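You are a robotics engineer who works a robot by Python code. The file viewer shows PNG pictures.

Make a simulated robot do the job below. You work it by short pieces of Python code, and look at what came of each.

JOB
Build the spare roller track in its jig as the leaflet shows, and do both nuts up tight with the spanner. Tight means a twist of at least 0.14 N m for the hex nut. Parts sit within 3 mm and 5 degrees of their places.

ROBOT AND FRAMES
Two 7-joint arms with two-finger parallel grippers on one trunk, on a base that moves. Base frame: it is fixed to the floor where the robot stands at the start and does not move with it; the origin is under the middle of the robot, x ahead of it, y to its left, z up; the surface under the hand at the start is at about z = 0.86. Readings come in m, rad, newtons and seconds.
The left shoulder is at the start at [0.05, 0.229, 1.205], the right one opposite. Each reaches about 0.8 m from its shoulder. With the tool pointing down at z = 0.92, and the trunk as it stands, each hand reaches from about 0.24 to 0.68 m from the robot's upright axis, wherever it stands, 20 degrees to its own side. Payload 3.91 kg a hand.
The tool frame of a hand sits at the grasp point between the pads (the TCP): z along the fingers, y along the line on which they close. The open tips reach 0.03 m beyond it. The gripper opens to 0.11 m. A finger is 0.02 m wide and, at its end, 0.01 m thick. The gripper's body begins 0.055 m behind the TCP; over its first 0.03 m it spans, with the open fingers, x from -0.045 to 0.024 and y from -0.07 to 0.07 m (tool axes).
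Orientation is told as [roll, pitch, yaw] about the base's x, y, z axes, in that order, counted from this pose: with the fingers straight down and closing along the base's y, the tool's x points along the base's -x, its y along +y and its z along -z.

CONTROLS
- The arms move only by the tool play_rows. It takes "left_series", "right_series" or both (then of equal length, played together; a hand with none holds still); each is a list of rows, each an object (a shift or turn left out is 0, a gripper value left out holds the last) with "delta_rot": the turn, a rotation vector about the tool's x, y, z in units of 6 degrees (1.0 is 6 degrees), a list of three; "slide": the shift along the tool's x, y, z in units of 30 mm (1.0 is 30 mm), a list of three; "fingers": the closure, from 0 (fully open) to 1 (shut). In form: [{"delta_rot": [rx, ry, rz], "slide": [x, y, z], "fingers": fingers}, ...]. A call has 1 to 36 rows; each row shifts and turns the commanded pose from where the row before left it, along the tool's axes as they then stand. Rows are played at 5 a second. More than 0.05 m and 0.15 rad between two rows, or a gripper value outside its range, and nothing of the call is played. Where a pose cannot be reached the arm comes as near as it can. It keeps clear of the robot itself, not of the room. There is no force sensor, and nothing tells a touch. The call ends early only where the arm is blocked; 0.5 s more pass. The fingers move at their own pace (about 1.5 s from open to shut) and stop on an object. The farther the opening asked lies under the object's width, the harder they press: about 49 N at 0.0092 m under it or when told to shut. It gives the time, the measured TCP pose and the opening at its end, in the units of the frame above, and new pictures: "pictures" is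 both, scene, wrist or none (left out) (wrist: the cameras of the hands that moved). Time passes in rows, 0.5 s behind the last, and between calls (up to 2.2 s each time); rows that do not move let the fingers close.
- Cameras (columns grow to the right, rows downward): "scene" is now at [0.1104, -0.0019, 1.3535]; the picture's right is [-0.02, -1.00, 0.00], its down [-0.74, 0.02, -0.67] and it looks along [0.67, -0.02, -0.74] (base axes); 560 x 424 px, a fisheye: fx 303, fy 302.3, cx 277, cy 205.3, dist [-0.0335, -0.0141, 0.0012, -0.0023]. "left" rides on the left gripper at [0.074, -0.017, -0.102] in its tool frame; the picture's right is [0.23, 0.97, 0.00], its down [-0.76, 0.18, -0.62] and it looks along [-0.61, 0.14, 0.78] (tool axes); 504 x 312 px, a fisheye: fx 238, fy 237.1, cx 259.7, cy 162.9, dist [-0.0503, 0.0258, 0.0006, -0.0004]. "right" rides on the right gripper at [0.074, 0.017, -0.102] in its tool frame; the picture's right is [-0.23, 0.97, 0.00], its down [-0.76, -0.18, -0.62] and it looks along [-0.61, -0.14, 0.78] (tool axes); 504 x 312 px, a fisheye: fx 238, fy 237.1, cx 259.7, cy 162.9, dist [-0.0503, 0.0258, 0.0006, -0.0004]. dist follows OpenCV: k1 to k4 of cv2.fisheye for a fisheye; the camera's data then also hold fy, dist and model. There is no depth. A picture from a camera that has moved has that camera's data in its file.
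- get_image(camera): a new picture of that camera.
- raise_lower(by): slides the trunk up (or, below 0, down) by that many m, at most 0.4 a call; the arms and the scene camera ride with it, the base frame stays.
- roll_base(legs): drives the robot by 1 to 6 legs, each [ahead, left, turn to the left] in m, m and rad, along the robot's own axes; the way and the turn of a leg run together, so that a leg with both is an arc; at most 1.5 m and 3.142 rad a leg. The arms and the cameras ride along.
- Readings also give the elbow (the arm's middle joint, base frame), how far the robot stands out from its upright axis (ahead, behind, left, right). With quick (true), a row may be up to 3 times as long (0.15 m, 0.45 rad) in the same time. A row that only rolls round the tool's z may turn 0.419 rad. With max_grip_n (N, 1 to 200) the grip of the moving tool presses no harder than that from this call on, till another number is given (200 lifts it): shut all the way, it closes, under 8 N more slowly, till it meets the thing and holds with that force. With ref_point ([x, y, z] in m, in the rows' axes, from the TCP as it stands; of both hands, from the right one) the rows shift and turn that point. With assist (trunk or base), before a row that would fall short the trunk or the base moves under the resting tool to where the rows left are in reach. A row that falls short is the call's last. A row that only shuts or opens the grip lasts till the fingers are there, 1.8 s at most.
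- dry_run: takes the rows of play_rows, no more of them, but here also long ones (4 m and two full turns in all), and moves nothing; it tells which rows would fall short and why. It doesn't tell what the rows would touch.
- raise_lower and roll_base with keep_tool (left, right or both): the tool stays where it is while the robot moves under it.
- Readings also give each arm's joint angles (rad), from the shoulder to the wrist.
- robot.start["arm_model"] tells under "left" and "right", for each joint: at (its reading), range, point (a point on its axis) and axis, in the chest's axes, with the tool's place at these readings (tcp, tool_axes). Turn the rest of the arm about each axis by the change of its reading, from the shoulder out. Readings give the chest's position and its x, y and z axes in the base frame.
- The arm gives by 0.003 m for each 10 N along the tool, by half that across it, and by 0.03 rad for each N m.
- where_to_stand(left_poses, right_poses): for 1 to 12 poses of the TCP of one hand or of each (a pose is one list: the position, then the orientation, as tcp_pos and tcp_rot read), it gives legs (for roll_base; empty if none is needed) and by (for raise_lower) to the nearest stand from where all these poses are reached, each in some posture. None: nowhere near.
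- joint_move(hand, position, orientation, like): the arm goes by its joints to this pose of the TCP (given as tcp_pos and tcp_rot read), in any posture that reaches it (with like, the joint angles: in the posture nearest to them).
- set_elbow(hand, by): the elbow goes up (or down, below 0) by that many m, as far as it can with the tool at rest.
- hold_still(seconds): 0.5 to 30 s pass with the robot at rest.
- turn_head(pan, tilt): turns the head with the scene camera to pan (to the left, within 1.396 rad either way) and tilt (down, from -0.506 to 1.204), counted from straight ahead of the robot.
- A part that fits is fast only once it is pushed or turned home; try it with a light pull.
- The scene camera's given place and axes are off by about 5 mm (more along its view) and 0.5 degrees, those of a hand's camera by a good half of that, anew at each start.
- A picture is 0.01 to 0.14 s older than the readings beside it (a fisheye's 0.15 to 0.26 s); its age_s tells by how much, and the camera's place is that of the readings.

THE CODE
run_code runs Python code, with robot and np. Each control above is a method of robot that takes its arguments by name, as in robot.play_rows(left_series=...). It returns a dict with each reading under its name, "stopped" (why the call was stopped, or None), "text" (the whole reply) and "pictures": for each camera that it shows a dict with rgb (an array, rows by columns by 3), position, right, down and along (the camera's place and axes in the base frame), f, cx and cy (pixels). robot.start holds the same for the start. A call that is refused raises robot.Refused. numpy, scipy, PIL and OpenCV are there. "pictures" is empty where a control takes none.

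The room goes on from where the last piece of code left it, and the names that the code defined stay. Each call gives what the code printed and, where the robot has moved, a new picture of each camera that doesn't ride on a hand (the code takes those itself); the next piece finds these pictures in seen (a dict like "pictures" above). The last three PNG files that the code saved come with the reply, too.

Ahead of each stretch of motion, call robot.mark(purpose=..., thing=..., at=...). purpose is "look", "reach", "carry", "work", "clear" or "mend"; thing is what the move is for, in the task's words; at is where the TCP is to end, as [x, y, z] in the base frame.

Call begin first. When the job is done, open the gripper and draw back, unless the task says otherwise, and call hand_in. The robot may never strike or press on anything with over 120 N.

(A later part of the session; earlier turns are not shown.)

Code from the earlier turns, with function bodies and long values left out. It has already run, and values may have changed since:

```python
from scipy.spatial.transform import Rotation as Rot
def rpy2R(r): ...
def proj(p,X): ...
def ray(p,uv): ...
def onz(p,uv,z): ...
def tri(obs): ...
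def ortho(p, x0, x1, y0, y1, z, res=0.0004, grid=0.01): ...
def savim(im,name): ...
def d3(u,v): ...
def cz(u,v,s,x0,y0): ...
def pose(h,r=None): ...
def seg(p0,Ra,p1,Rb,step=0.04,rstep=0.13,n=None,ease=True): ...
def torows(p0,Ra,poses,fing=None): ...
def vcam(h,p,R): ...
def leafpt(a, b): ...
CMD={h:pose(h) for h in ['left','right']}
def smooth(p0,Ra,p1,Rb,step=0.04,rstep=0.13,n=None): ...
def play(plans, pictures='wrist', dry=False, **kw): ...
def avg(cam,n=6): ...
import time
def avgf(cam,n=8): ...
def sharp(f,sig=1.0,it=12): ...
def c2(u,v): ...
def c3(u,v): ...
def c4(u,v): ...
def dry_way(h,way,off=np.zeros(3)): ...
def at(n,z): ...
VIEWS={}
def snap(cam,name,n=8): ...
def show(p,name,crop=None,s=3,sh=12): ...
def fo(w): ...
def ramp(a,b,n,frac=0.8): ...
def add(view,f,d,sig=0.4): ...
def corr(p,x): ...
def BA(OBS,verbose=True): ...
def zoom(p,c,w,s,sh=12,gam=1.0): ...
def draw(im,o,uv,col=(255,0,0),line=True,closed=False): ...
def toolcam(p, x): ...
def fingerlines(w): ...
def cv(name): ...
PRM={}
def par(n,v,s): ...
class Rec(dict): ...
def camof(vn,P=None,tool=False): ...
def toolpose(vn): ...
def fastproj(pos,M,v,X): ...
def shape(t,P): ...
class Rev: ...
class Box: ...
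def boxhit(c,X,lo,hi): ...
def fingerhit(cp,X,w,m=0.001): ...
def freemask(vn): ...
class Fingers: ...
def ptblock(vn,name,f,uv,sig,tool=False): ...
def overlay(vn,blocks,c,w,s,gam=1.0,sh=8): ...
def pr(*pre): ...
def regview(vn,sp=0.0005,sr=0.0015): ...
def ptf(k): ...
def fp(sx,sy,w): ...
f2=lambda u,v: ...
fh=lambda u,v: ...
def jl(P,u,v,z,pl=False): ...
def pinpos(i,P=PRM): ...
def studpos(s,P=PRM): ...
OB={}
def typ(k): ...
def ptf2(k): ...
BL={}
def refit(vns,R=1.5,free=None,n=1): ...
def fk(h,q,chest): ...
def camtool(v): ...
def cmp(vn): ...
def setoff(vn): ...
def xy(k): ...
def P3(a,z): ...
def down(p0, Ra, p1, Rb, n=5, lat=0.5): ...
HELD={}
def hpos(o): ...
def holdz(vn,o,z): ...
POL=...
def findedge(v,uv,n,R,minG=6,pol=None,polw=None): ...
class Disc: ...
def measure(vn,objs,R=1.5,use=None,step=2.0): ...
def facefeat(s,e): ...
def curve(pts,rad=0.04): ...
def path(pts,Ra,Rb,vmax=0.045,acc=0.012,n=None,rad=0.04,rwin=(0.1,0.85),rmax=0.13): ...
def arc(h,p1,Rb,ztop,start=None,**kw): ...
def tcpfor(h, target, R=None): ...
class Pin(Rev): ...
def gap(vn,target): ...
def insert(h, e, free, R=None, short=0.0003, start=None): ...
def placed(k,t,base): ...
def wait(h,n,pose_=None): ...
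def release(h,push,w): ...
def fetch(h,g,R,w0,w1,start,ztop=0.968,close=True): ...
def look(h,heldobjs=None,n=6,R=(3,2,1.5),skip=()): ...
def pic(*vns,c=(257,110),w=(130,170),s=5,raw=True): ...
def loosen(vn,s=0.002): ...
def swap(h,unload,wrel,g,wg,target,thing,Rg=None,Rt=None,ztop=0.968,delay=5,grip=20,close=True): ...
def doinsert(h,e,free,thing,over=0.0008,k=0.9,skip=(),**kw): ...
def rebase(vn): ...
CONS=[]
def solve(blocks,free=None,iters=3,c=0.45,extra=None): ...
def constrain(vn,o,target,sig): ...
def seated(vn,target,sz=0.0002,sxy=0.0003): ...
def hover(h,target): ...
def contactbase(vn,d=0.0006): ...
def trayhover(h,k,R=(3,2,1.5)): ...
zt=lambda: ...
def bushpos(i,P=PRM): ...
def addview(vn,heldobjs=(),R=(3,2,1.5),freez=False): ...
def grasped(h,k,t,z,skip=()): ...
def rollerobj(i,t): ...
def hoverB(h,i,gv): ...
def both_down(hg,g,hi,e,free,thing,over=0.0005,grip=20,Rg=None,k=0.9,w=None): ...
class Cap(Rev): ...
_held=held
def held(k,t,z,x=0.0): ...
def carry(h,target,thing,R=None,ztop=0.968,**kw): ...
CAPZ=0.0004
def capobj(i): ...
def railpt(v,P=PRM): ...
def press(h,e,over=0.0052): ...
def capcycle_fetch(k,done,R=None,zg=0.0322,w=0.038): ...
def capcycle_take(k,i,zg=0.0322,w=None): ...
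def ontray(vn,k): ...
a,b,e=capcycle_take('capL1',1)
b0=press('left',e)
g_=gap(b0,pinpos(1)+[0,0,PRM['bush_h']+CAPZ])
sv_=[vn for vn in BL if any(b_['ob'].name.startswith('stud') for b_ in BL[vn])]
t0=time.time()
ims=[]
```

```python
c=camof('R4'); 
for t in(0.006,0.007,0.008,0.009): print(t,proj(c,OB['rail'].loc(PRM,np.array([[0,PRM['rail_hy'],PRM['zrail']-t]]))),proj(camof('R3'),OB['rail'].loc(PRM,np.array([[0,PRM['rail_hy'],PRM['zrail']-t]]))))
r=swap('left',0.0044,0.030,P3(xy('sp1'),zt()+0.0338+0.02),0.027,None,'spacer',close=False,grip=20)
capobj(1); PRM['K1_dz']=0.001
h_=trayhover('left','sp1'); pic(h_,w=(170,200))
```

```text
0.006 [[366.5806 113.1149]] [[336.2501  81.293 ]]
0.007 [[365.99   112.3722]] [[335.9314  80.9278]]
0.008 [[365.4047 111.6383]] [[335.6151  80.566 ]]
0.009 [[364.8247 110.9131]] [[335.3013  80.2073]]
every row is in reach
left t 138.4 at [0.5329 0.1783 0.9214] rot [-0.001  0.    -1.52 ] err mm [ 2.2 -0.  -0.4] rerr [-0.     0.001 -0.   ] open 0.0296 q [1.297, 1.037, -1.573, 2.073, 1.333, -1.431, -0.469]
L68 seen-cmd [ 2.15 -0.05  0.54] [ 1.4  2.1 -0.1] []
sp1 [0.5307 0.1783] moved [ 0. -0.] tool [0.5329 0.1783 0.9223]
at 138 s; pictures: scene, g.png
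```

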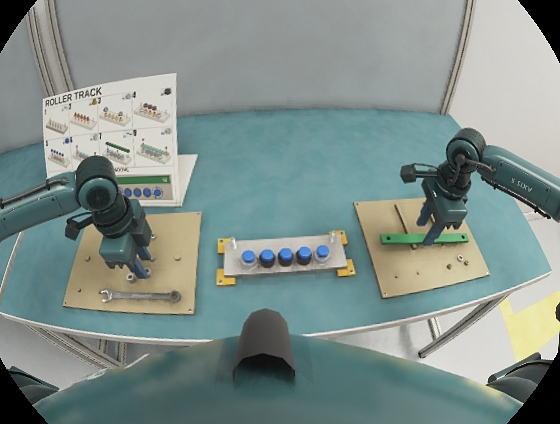

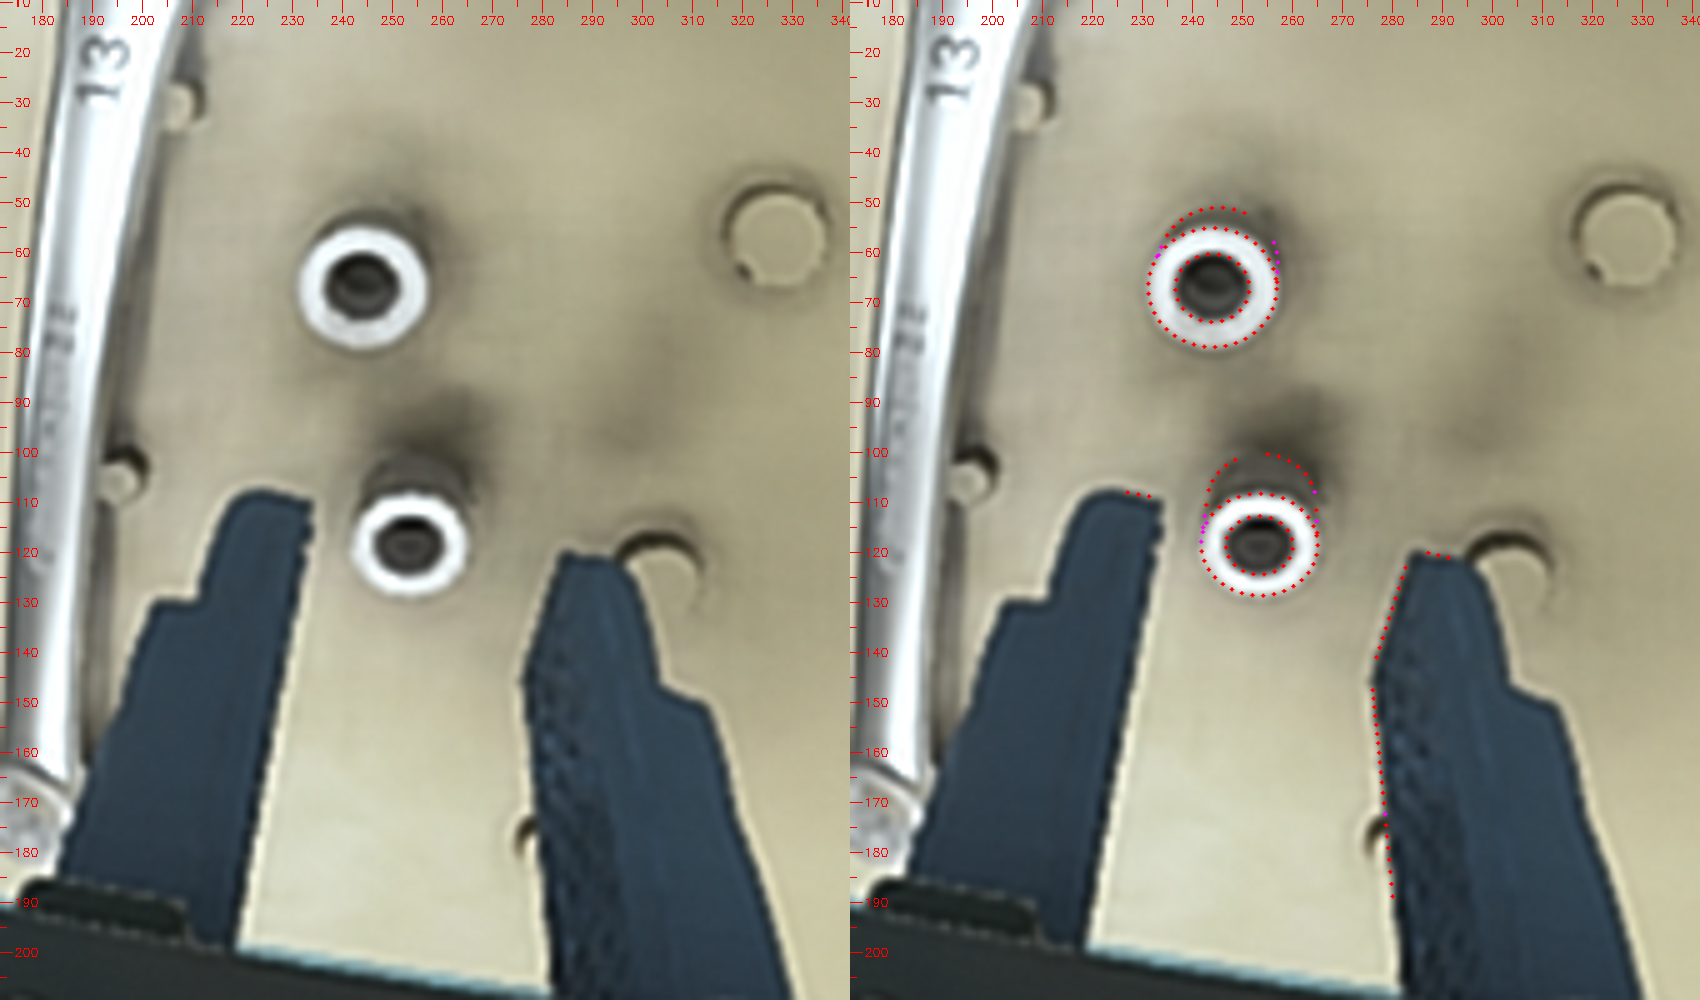

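```python
PRM['rail_t']=0.007
r=both_down('left',P3(xy('sp1'),zt()+0.0338),None,None,None,'spacer',grip=20)
a=grasped('left','sp1','sp',0.0338); assert 0.013<r['left_opening']<0.017
carry('left',studpos(-1)+[0,0,0.0375],'spacer',ztop=0.975)
b,e=hover('left',studpos(-1)); pic(a,b,w=(160,200),s=5)
```

```text
left t 140.7 at [0.5305 0.18   0.9024] rot [-0.001  0.002 -1.52 ] err mm [-0.2  1.7  0.6] rerr [0.002 0.001 0.   ] open 0.015 q [1.279, 1.031, -1.62, 2.058, 1.297, -1.381, -0.464]
L69 seen-cmd [-0.39  0.82  0.36] [ 1.3  3.5 -1.4] [('h_sp1', array([-0.78, -0.36, 33.8 ]))]
grasped sp1 [-0.96 -0.32 34.14] world [0.5299 0.1782 0.868 ] before [0.5307 0.1783]
every row is in reach
left t 144.2 at [ 0.5998 -0.1822  0.9495] rot [-0.001  0.002 -1.52 ] err mm [-0.5 -1.4 -0.1] rerr [0.002 0.001 0.   ] open 0.0149 q [1.4, -0.161, -1.564, 1.131, 1.405, -1.532, -0.227]
L70 seen-cmd [ 0.29 -1.33  0.38] [-1.   3.5 -0.7] [('h_sp1', array([-1.14, -0.26, 34.14]))]
L70 held base [ 0.6003 -0.1833  0.9159] target [ 0.6    -0.1818  0.878 ] to go mm [ -0.23   1.54 -37.88]
at 144 s; pictures: scene, g.png
```

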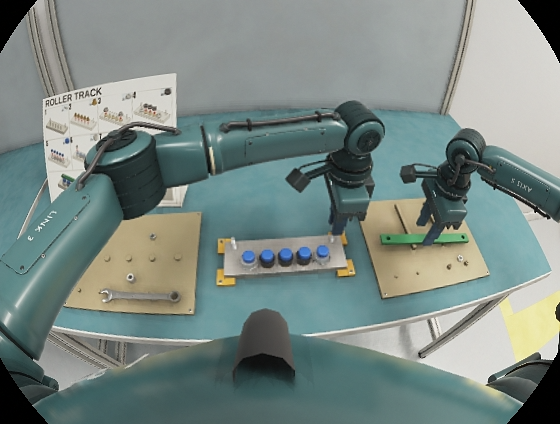

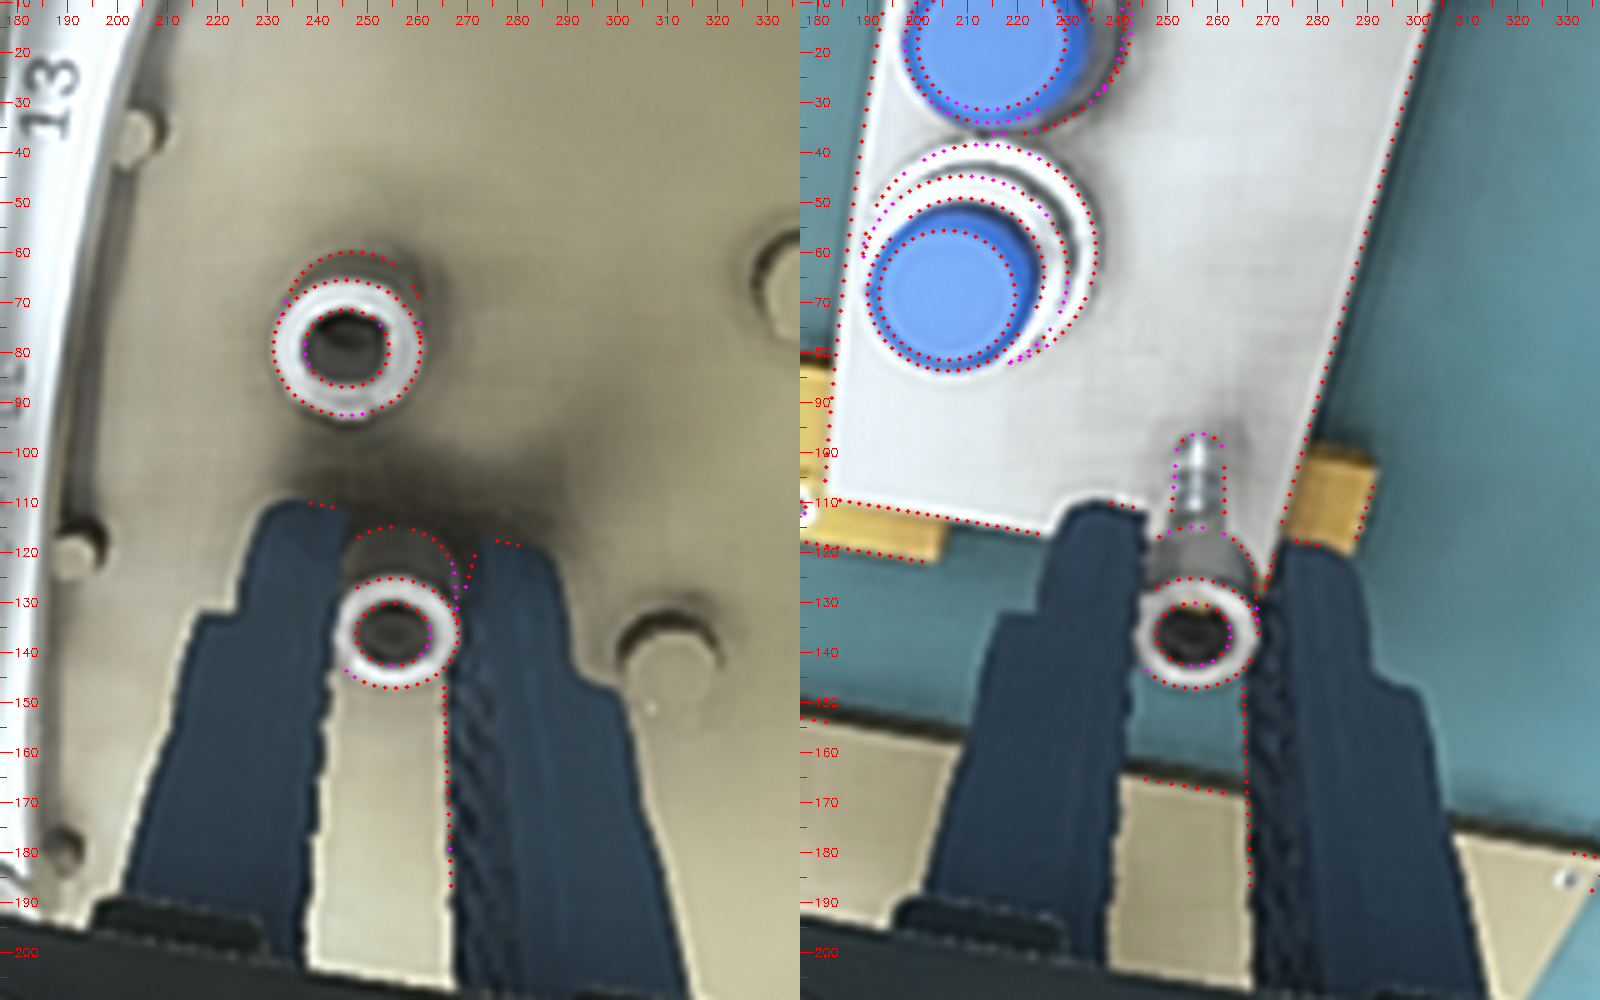

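```python
r=both_down(None,None,'left',e,-e[2]-PRM['stud_h'],'spacer',k=0.85,over=0.0003)
b=look('left',skip=[('h_sp1','hole'),('h_sp1','t0')]); gap(b,studpos(-1)); pic(b,w=(160,200))
```

```text
left t 145.9 at [ 0.6009 -0.1788  0.9115] rot [-0.001  0.002 -1.52 ] err mm [ 0.5  2.  -0.3] rerr [0.002 0.001 0.   ] open 0.0149 q [1.333, -0.162, -1.599, 1.1, 1.358, -1.477, -0.244]
L71 seen-cmd [0.11 0.57 0.59] [-0.9  3.7  0.2] [('h_sp1', array([-0.38,  0.05, 34.14]))]
L71 held base [ 0.6005 -0.1807  0.8783] target [ 0.6    -0.1818  0.878 ] to go mm [-0.41 -1.12 -0.29]
at 146 s; pictures: scene, g.png
```

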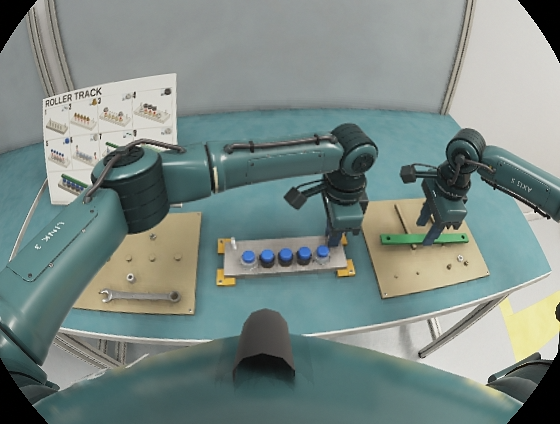

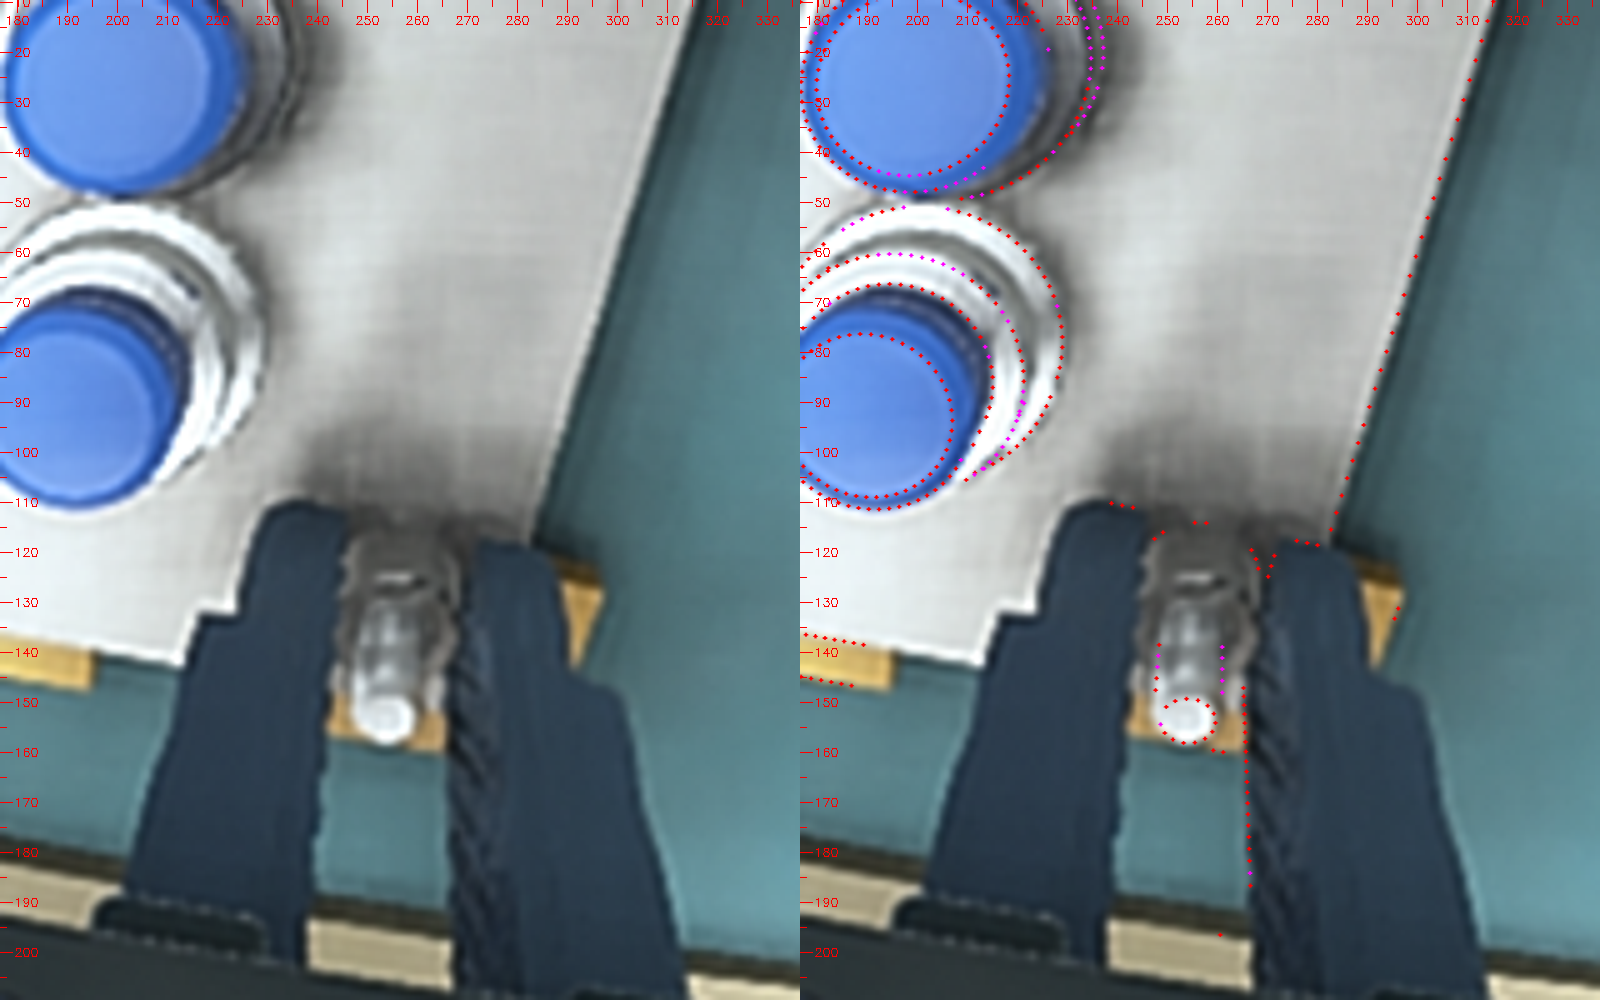

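```python
contactbase('L71',0.0003)
r=swap('left',0,0.026,P3(xy('sp2'),zt()+0.0338+0.02),0.026,None,'spacer',close=False,grip=20,ztop=0.975)
def spobj(s):
    n='SP%d'%(s+1); par(n+'_dx',0,0.0004); par(n+'_dy',0,0.0004)
    OB[n]=Rev(n,'sp',lambda P:studpos(s,P)+np.array([P[n+'_dx'],P[n+'_dy'],0]))
spobj(-1)
h_=trayhover('left','sp2')
assert np.linalg.norm(CMD['left'][0][:2]-xy('sp2'))<0.004
r=both_down('left',P3(xy('sp2')+[0.0005,0],zt()+0.0338),None,None,None,'spacer',grip=20)
a=grasped('left','sp2','sp',0.0338); assert 0.013<r['left_opening']<0.017
carry('left',studpos(1)+[0,0,0.0375],'spacer',ztop=0.972)
b,e=hover('left',studpos(1)); pic(h_,a,b,w=(110,200),s=5)
```

```text
every row is in reach
left t 149.9 at [0.5139 0.2093 0.9197] rot [-0.001  0.    -1.52 ] err mm [-1.8 -2.4 -2.1] rerr [-0.     0.001 -0.   ] open 0.0259 q [1.316, 1.161, -1.609, 2.131, 1.339, -1.398, -0.529]
L72 seen-cmd [-0.83 -2.24 -0.74] [ 0.1  3.7 -1.1] []
sp2 [0.5157 0.2117] moved [-0.  0.] tool [0.5149 0.2094 0.921 ]
left t 152.2 at [0.5158 0.2149 0.9033] rot [-0.001  0.002 -1.52 ] err mm [-0.4  3.2  1.5] rerr [0.002 0.001 0.   ] open 0.0148 q [1.278, 1.159, -1.627, 2.105, 1.3, -1.358, -0.541]
L73 seen-cmd [-0.98  1.31  0.51] [ 1.8  2.  -0.5] [('h_sp2', array([-1.57, -0.3 , 33.8 ]))]
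grasped sp2 [-1.82 -0.25 34.26] world [0.5149 0.2116 0.868 ] before [0.5157 0.2117]
every row is in reach
left t 154.9 at [0.5934 0.0087 0.9494] rot [-0.001  0.002 -1.52 ] err mm [ 3.3 -1.3 -0.4] rerr [0.002 0.001 0.   ] open 0.0145 q [1.398, 0.457, -1.564, 1.717, 1.408, -1.527, -0.258]
L74 seen-cmd [ 2.33 -0.64 -0.06] [ 2.3  5.1 -2.1] [('h_sp2', array([-2.02, -0.38, 34.26]))]
L74 held base [0.592  0.0074 0.9154] target [0.5899 0.0082 0.878 ] to go mm [ -2.03   0.77 -37.43]
at 155 s; pictures: scene, g.png
```

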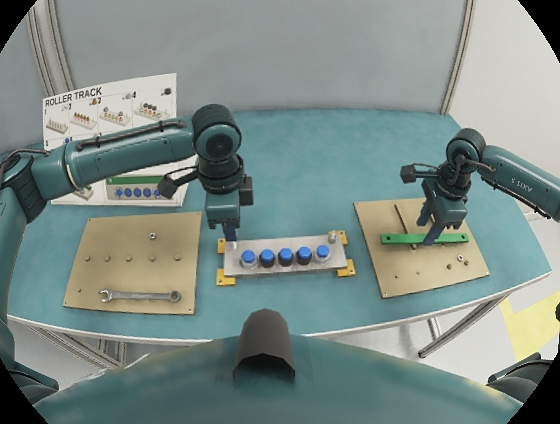

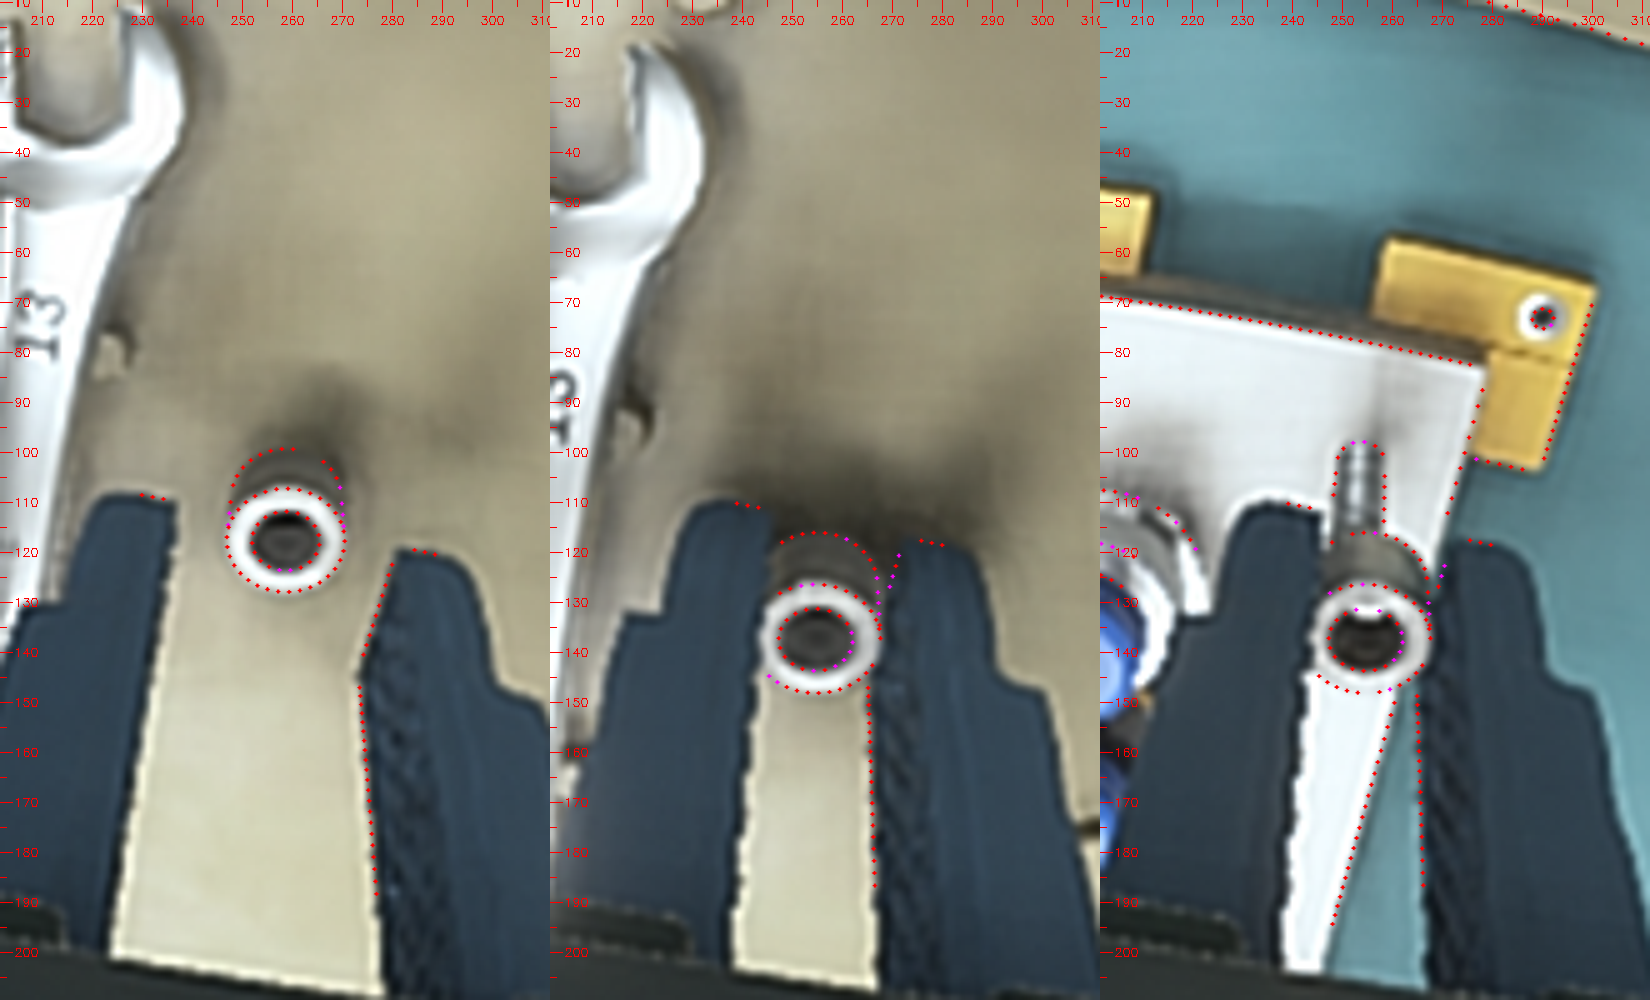

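```python
a=look('right',[]); rebase(a)
solve(sum([BL[v] for v in BL if v[0] in 'RS' and any(b_['ob'].name.startswith('rail') for b_ in BL[v])],[]),free=lambda k:k.startswith(('rail_','V'+a+'_'))); pr('rail_'); rebase(a)
RRAIL=rpy2R([0,0,-np.pi/2+PRM['rail_a']])
g=railpt(0.0168); g[2]=PRM['zrail']-0.0075+0.03
e2=e.copy(); e2[0]*=0.85
r=both_down('right',g,'left',e2,-e[2]-PRM['stud_h'],'spacer',k=0.85,over=0.0003,grip=35,Rg=RRAIL)
b=look('left',skip=[('h_sp2','hole'),('h_sp2','t0')]); gap(b,studpos(1)); LS=b
class HeldRail:
    name='h_rail'; t='rail'
    def loc(s,P,L):
        Rm=Rot.from_rotvec([0,P['h_rail_p'],P['h_rail_a']]).as_matrix()
        return (L+[P['h_rail_x'],0,0])@Rm.T+[0,P['h_rail_y'],P['h_rail_z']]
    def base(s,P): return s.loc(P,np.zeros((1,3)))[0]
    def feats(s):
        out=[]
        for sg in(-1,1):
            out.append(('e%d'%sg,lambda P,cp,t,sg=sg:s.loc(P,np.stack([0.108*(2*t-1),0*t+sg*P['rail_hx'],0*t],1)),None))
            out.append(('hole',lambda P,cp,t,sg=sg:s.loc(P,np.stack([sg*P['stud_v']+P['rail_ri']*np.cos(2*np.pi*t),P['rail_ri']*np.sin(2*np.pi*t),0*t],1)),None))
        return out
    def hit(s,cp,X,m=0):
        Rm=Rot.from_rotvec([0,PRM['h_rail_p'],PRM['h_rail_a']]).as_matrix(); o=s.base(PRM)
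        return boxhit((cp-o)@Rm,(X-o)@Rm,np.array([-0.11-m,-PRM['rail_hx']-m,-m]),np.array([0.11+m,PRM['rail_hx']+m,0.007+m]))
POL[('rail','hole')]=1
par('h_rail_x',-0.0168,0.003); par('h_rail_y',0,0.0007); par('h_rail_z',0.0225,0.002); par('h_rail_a',0,0.01); par('h_rail_p',0,0.005)
RAILOB={k:OB.pop(k) for k in('rail','railA','railB')}
def railpt(v,P=PRM): return RAILOB['rail'].loc(P,np.array([[0,v,P['zrail']]]))[0]
OBget=OB; OB_rail=RAILOB['rail']
HELD['right']=HeldRail()
```

```text
R75 seen-cmd [-0.05  0.28  0.29] [ 5.9 -1.2  0.4] []
rail_x 589.25(0.05)  rail_y -393.93(0.05)  rail_a -58.48(0.62)  rail_hx 10.88(0.03)  rail_hy 110.04(0.07)  rail_t 6.00(2.00)  rail_ri 4.55(0.04)
left t 158.0 at [0.5896 0.0109 0.9121] rot [-0.001  0.    -1.52 ] err mm [-1.3  0.8  0.1] rerr [-0.     0.001 -0.   ] open 0.0143 q [1.332, 0.456, -1.599, 1.702, 1.342, -1.47, -0.262]
right t 158.0 at [ 0.5915 -0.3786  0.9059] rot [ 0.004 -0.001 -1.632] err mm [ 1.3 -1.4 -2.1] rerr [-0.001 -0.004 -0.003] open 0.0209 q [1.307, 1.094, -1.581, 1.791, -1.749, 1.358, -0.792]
L76 seen-cmd [-1.71 -0.04  0.71] [ 1.4  2.7 -1.2] [('h_sp2', array([-1.8 ,  0.04, 34.26]))]
L76 held base [0.5893 0.0083 0.8784] target [0.5899 0.0082 0.878 ] to go mm [ 0.66 -0.05 -0.41]
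at 158 s; pictures: scene
```

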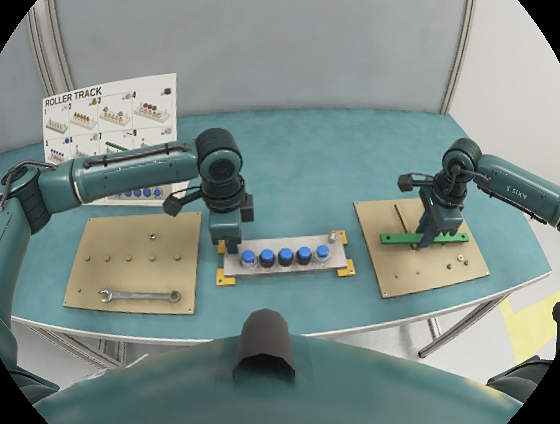

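```python
OB.update(RAILOB); GONE={'rail','railA','railB'}
def addview(vn,heldobjs=(),R=(3,2,1.5),freez=False):
    v=VIEWS[vn]; regview(vn,0.0008,0.002); v['objs']=[o for k,o in OB.items() if k not in GONE]; v['held']=list(heldobjs)
    fr=lambda k:k.startswith('V'+vn+'_') or k=='fd_'+vn or any(k.startswith(o.name+'_') and (freez or not k.endswith('_z')) for o in heldobjs)
    for r_ in R:
        BL[vn]=measure(vn,v['objs'],r_); solve(BL[vn],free=fr,iters=3,c=0.45 if r_<2 else 1.0)
a=look('right'); RG=a
constrain(a,HELD['right'],lambda P:railpt(0,P),[0.003,0.0003,0.0001])
addview(a,[HELD['right']],R=(2,1.5,1.25),freez=True); pr('h_rail'); print(CONS[-1]['r']); rebase(a)
savim(np.hstack([overlay(a,BL[a],(257,110),(200,220),4),zoom(VIEWS[LS],(257,110),(200,220),4)[0]]),'g.png')
```

```text
R77 seen-cmd [ 0.25 -0.81  0.16] [ 0.2 -3.3  0.3] [('h_rail', array([-16.04,   0.02,  22.54]))]
h_rail_x -16.04(0.12)  h_rail_y 0.05(0.11)  h_rail_z 22.49(0.22)  h_rail_a 2.02(1.86)  h_rail_p 3.11(4.64)
[ 0.0004 -0.      0.    ]
at 158 s; pictures: g.png
```

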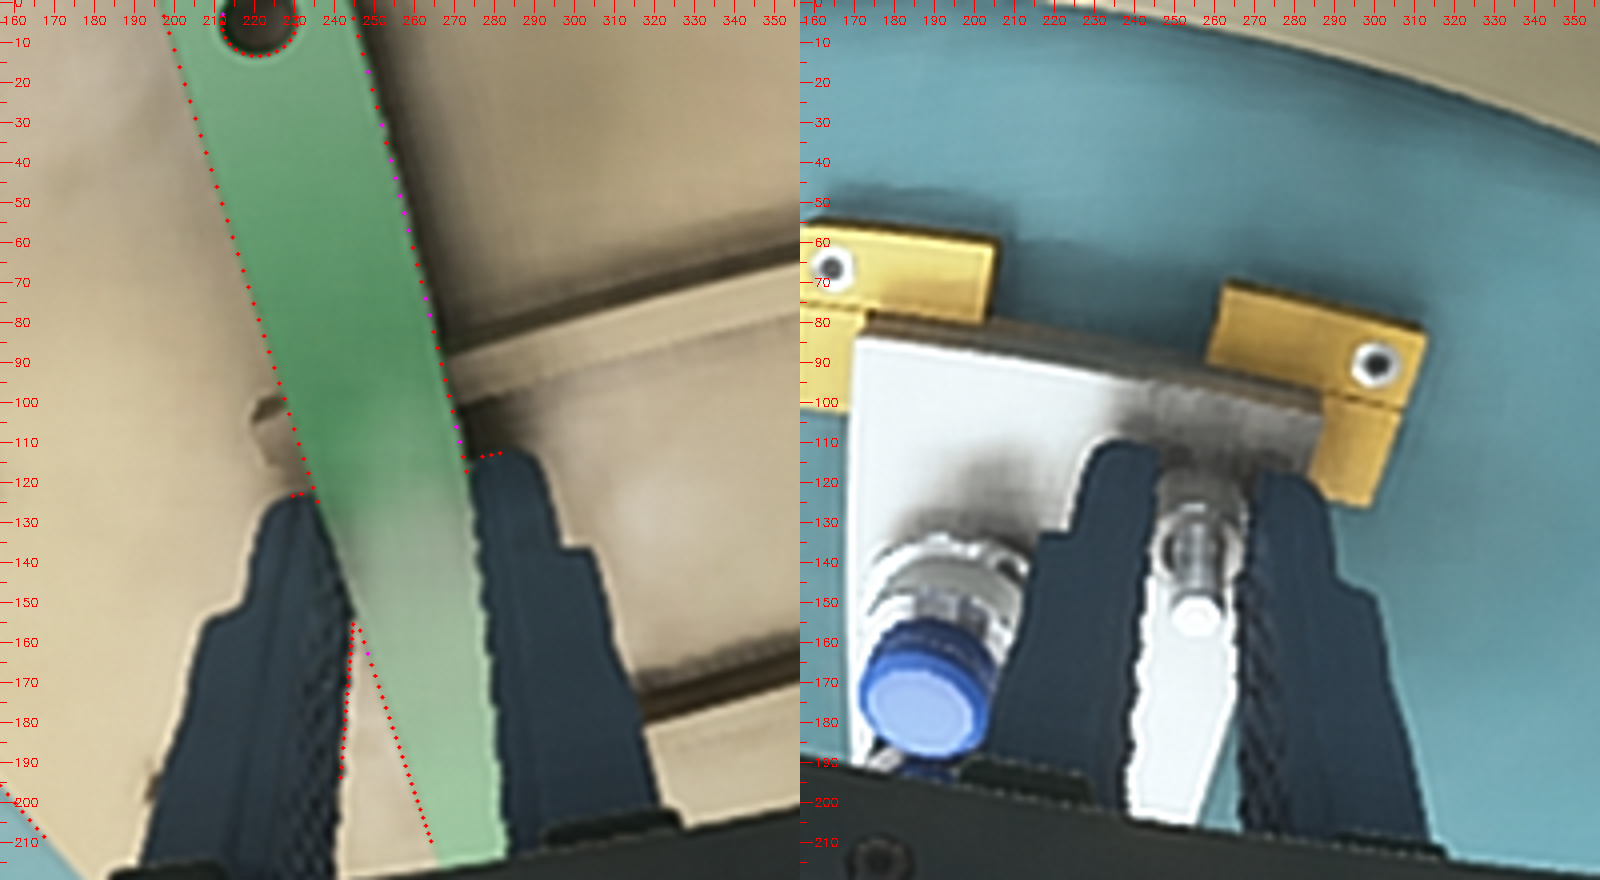

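```python
class Hex:
    t='nut'
    def __init__(s,name,base,ang,up=1): s.name=name; s.base=base; s.ang=ang; s.up=up
    def feats(s):
        out=[]
        for i in range(6):
            def f(P,cp,t,i=i):
                a=s.ang(P)+i*np.pi/3; n=np.array([np.cos(a),np.sin(a),0]); tg=np.array([-n[1],n[0],0])
                return s.base(P)+n*P['nut_a']+[0,0,s.up*(P['nut_h']-0.0002)]+np.outer((t-0.5)*0.0056,tg)
            out.append(('e%d'%i,f,None))
            def g(P,cp,t,i=i):
                a=s.ang(P)+i*np.pi/3; n=np.array([np.cos(a),np.sin(a),0]); tg=np.array([-n[1],n[0],0])
                return s.base(P)+n*P['nut_a']+[0,0,s.up*0.0002]+np.outer((t-0.5)*0.0056,tg)
            if getattr(s,'bottom',True): out.append(('b%d'%i,g,None))
        def h(P,cp,t): a=2*np.pi*t; return s.base(P)+np.stack([P['nut_ri']*np.cos(a),P['nut_ri']*np.sin(a),0*a+s.up*P['nut_h']],1)
        if getattr(s,'hole',True): out.append(('hole',h,None))
        return out
    def hit(s,cp,X,m=0):
        b=s.base(PRM); d=X-cp; za,zb=b[2]-m*s.up,b[2]+(PRM['nut_h']+m)*s.up
        ta=(za-cp[2])/d[:,2]; tb=(zb-cp[2])/d[:,2]; t0=np.maximum(np.minimum(ta,tb),0); t1=np.minimum(np.maximum(ta,tb),1)
        for i in range(3):
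            a=s.ang(PRM)+i*np.pi/3; n=np.array([np.cos(a),np.sin(a),0]); c=(cp-b)@n; dn=d@n; dn=np.where(np.abs(dn)<1e-12,1e-12,dn); r=PRM['nut_a']+m
            ta=(-r-c)/dn; tb=(r-c)/dn; t0=np.maximum(t0,np.minimum(ta,tb)); t1=np.minimum(t1,np.maximum(ta,tb))
        return t1>t0
POL[('nut','hole')]=1
par('nut_a',0.0065,0.0003); par('nut_ri',0.004,0.001); par('nut_h',0.0068,0.001)
ims=[]
for k,vs in(('nutL',['L22','L25','L60','L14']),('nutR',['R2','R27','R53','S2'])):
    row=[]
    for vn in vs:
        x,y=xy(k); c=dict(camof(vn)); c['rgb']=sharp(VIEWS[vn]['flt'],1.0,10)
        row.append(ortho(c,x-0.0119,x+0.012,y-0.0119,y+0.012,zt()+0.0068,0.00006,0.005)[:398,:398])
    ims.append(np.hstack(row))
savim(np.vstack(ims),'g.png'); print(xy('nutL'),xy('nutR'))
```

```text
[0.621  0.1879] [ 0.5372 -0.4674]
at 158 s; pictures: g.png
```

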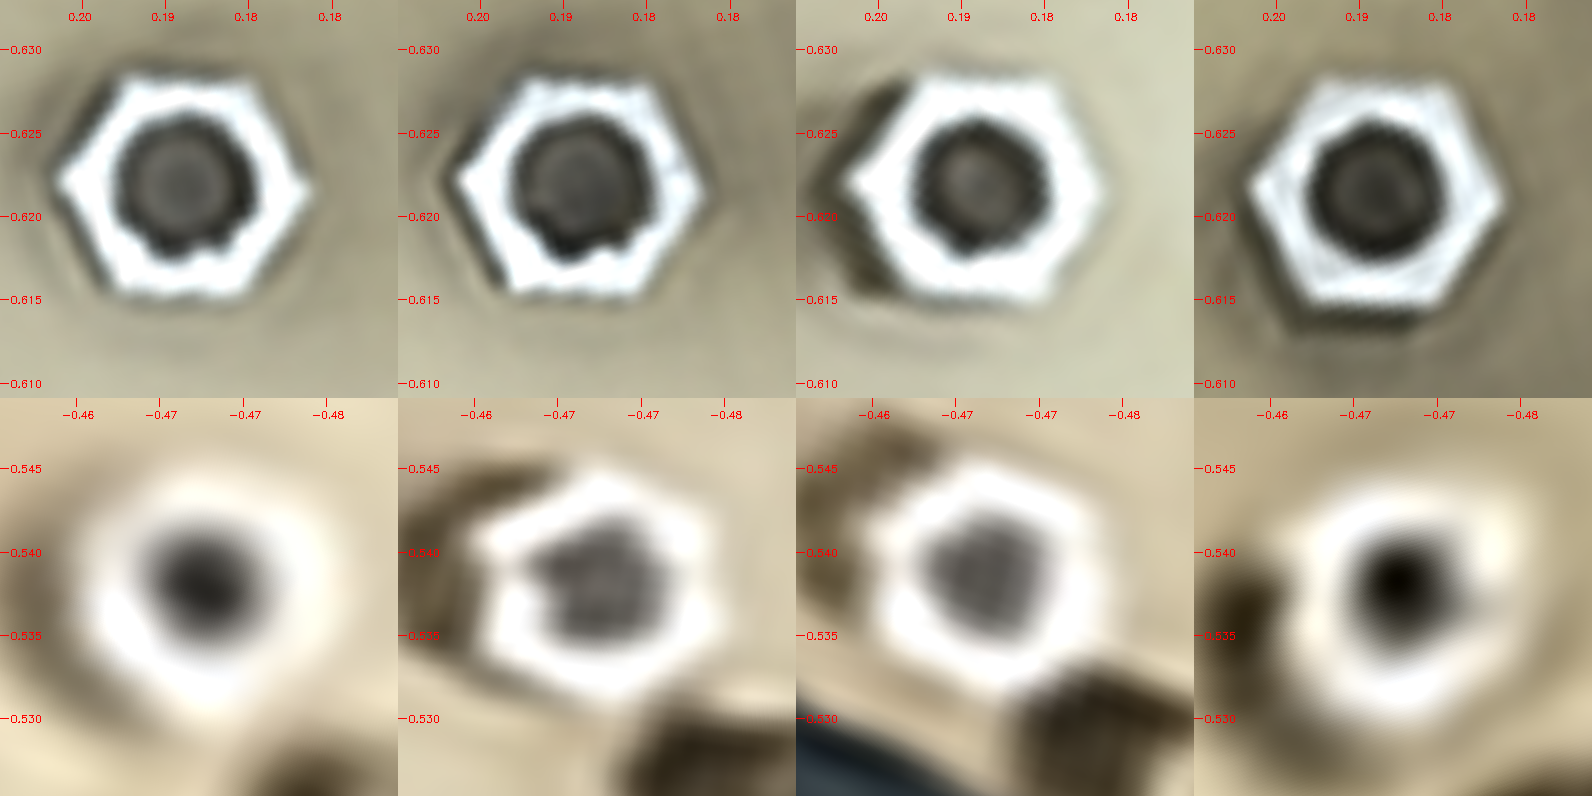

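```python
par('nutL_a',np.radians(-2),0.1); par('nutR_a',np.radians(32),0.15); PRM['nutL_x']=0.6217; PRM['nutL_y']=0.1887; PRM['nutR_x']=0.538; PRM['nutR_y']=-0.4675
for k in('nutL','nutR'): OB[k]=Hex(k,lambda P,k=k:np.array([P[k+'_x'],P[k+'_y'],P['ztray']]),lambda P,k=k:P[k+'_a'])
nv=['L7','L14','L16','L22','L25','L60','L61','R2','R27','R53']
for vn in nv: VIEWS[vn]['objs']=VIEWS[vn]['objs']+[OB['nutL'],OB['nutR']]
for it in range(3):
    for vn in nv: BL[vn]=[b_ for b_ in BL[vn] if not b_['ob'].name.startswith('nut')]+measure(vn,VIEWS[vn]['objs'],1.25,use=['nutL','nutR'])
    solve([b_ for vn in nv for b_ in BL[vn] if b_['ob'].name.startswith('nut')],free=lambda k:k.startswith('nut'))
pr('nut')
def railtarget(P=PRM): return jl(P,P['stud_u'],P['pin_v'],P['zplate']+P['sp_h']+0.007,True)
RJ=rpy2R([0,0,-np.pi/2+PRM['j_a']+PRM['pl_a']+PRM['h_rail_a']])
RN=rpy2R([0,0,PRM['nutL_a']-np.radians(30)])
contactbase(LS,0.0003)
tgt=railtarget()+[0,0,PRM['stud_h']-PRM['sp_h']+0.007]
r=swap('left',0,0.026,P3(xy('nutL'),zt()+0.0315+0.016),0.026,tgt,'nut',Rg=RN,Rt=RJ,close=False,grip=35,ztop=0.972,delay=5)
spobj(1)
a=trayhover('left','nutL'); b,e=hover('right',railtarget()); pr('h_rail')
def railerr(vn):
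    p,R=toolpose(vn); out=[]
    for sg in(1,-1):
        h=p+R@HELD['right'].loc(PRM,np.array([[sg*PRM['stud_v'],0,0.007]]))[0]; d=studpos(sg)+[0,0,PRM['stud_h']]-h; out.append(d); print('end',sg,'stud top - hole bottom mm',(d*1e3).round(2))
    return out
railerr(b)
savim(np.hstack([overlay(a,BL[a],(257,110),(200,220),4),overlay(b,BL[b],(257,110),(200,220),4)]),'g.png')
```

```text
nutL_x 621.68(0.03)  nutL_y 188.67(0.04)  nutR_x 538.09(0.13)  nutR_y -468.01(0.15)  nut_h 6.32(0.09)  nut_a 6.47(0.02)  nut_ri 4.14(0.04)  nutL_a -59.56(15.20)  nutR_a 564.19(67.56)
every row is in reach
left t 162.0 at [0.6232 0.1909 0.9146] rot [-0.002  0.002 -0.586] err mm [ 1.5  2.2 -0.9] rerr [-0.001  0.003 -0.003] open 0.0254 q [1.307, 0.876, -1.531, 1.693, 1.386, -1.433, 0.239]
right t 162.0 at [ 0.595  -0.0714  0.9462] rot [ 0.004  0.002 -1.519] err mm [ 0.9 -0.6  0.6] rerr [ 0.002 -0.004 -0.003] open 0.0209 q [1.386, 0.288, -1.559, 1.6, -1.752, 1.532, -0.309]
L78 seen-cmd [0.29 1.08 0.15] [-2.   5.6 -4.5] []
nutL [0.6217 0.1887] moved [ 0. -0.] tool [0.622  0.1897 0.9156]
R79 seen-cmd [ 1.33 -1.26  1.39] [ 5.4 -1.3 -0.3] [('h_rail', array([-16.37,   0.12,  22.49]))]
R79 held base [ 0.5965 -0.0882  0.9244] target [ 0.595  -0.0868  0.8985] to go mm [ -1.48   1.46 -25.9 ]
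h_rail_x -16.37(0.14)  h_rail_y 0.11(0.10)  h_rail_z 22.49(0.22)  h_rail_a -1.12(1.86)  h_rail_p -0.17(4.78)
end 1 stud top - hole bottom mm [-1.22  1.44 -8.84]
end -1 stud top - hole bottom mm [-1.76  1.41 -7.87]
at 162 s; pictures: scene, g.png
```

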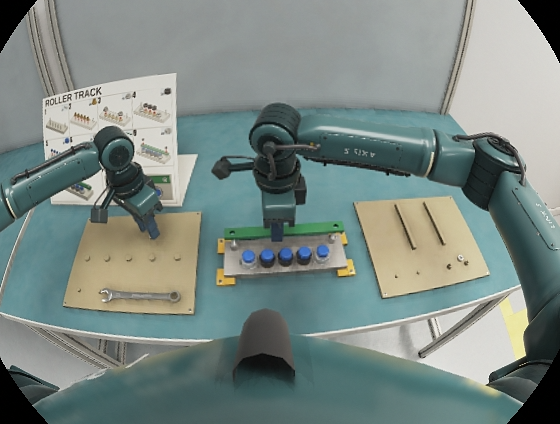

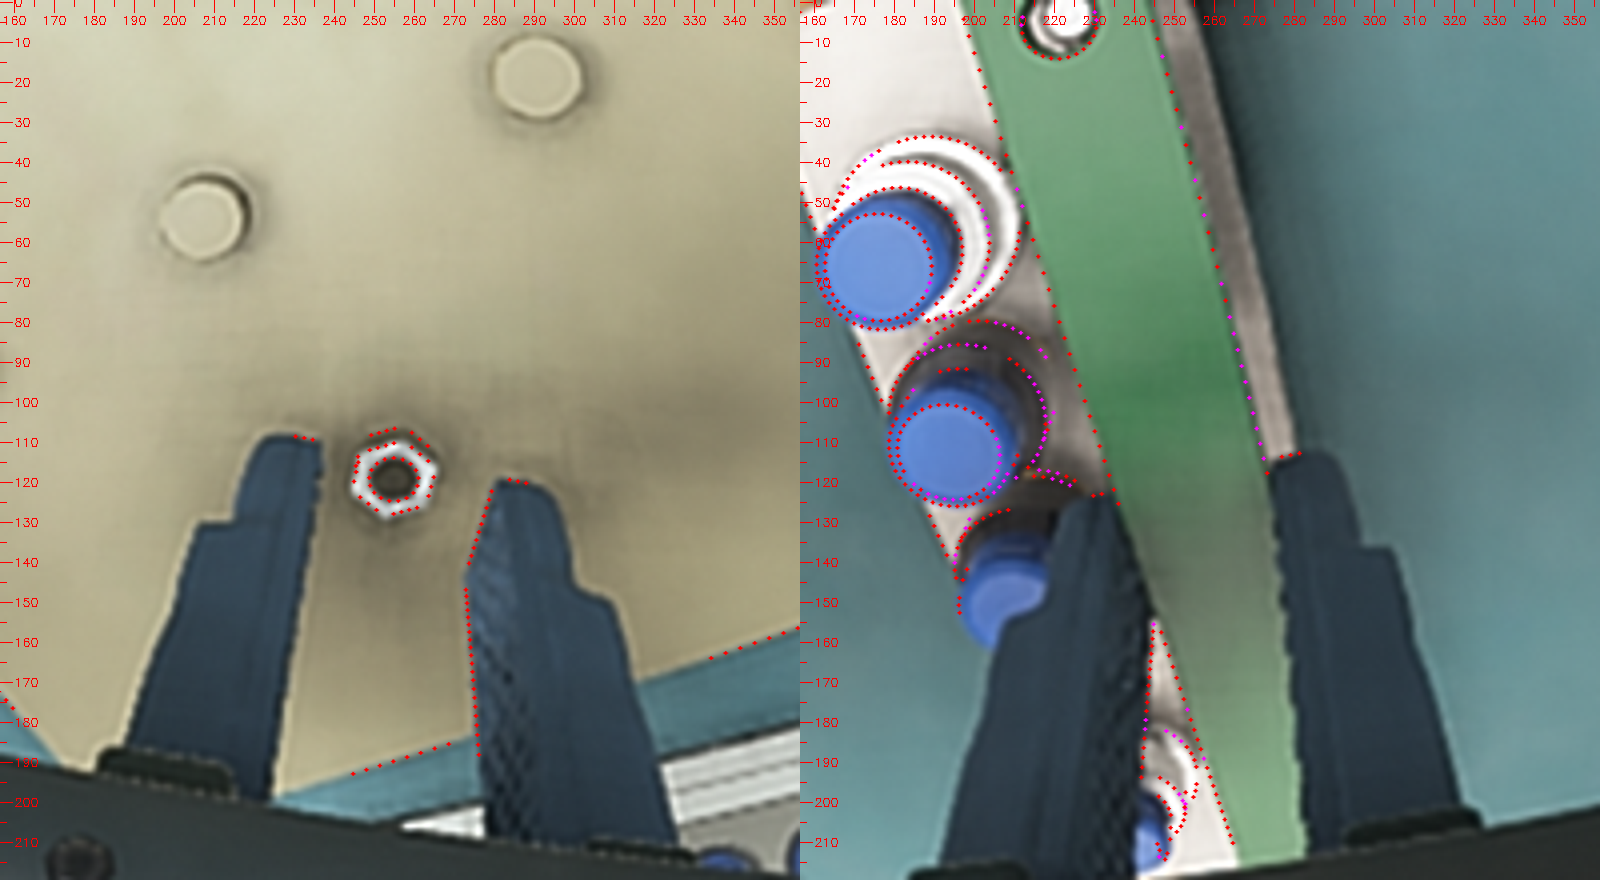

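```python
ee=np.array([-0.0014,0.0012,e[2]])
Rn=Rot.from_rotvec([-0.002,0,-0.002]).as_matrix()@CMD['right'][1]
ps=insert('right',ee,0.008,R=Rn,short=-0.0003)
pg=down(*CMD['left'],P3(xy('nutL'),zt()+0.0315),CMD['left'][1],4); n=len(ps); pg+=[pg[-1]]*(n-len(pg)+1)
robot.mark(purpose='carry',thing='rail',at=ps[-1][0].tolist())
r=play({'right':(ps,None),'left':(pg,[None]*n+[1.0])},pictures=None,max_grip_n=20)
b=look('right',skip=[('h_rail','hole')]); gap(b,railtarget()); railerr(b); pr('h_rail'); RS=b
def held(k,t,z,x=0.0):
    o=_held(k,t,z,x)
    if t=='cap': o.__class__=Cap
    if t=='nut':
        par('h_%s_a'%k,np.pi/2,0.02); o=Hex(o.name,o.base,lambda P:P['h_%s_a'%k],up=-1)
    return o
GONE.add('nutL'); o_=OB['nutL']; a=grasped('left','nutL','nut',0.0315); OB['nutL']=o_
savim(np.hstack([overlay(a,BL[a],(257,125),(80,88),10),overlay(b,BL[b],(257,110),(200,220),4)]),'g.png')
Sx=snap('scene','Sx',6); savim(zoom(Sx,(285,250),(150,80),10,sh=0)[0],'h.png')
```

```text
right t 164.4 at [ 0.5928 -0.0702  0.9211] rot [ 0.008  0.003 -1.518] err mm [-1.2  0.6  0.4] rerr [ 0.005 -0.008 -0.   ] open 0.021 q [1.347, 0.279, -1.587, 1.585, -1.792, 1.492, -0.307]
left t 164.4 at [0.6204 0.1883 0.8994] rot [ 0.     0.002 -0.579] err mm [-1.3 -0.4 -0.1] rerr [0.001 0.002 0.004] open 0.0128 q [1.278, 0.867, -1.539, 1.681, 1.361, -1.401, 0.248]
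R80 seen-cmd [-0.61  0.63  1.49] [ 7.3 -2.9  1.6] [('h_rail', array([-16.8 ,   0.04,  22.5 ]))]
R80 held base [ 0.5944 -0.0869  0.8996] target [ 0.595  -0.0868  0.8985] to go mm [ 0.57  0.08 -1.17]
end 1 stud top - hole bottom mm [ 0.56  0.04 15.82]
end -1 stud top - hole bottom mm [ 0.53  0.03 16.94]
h_rail_x -16.80(3.00)  h_rail_y 0.06(0.09)  h_rail_z 22.49(0.22)  h_rail_a 1.41(2.03)  h_rail_p 0.75(4.76)
L81 seen-cmd [-0.88 -0.04 -0.18] [-2.2  4.6  2.4] [('h_nutL', array([-0.94, -0.45, 31.5 ]))]
grasped nutL [-0.84 -0.46 31.34] world [0.6211 0.1878 0.8679] before [0.6217 0.1887]
at 164 s; pictures: scene, g.png, h.png
```

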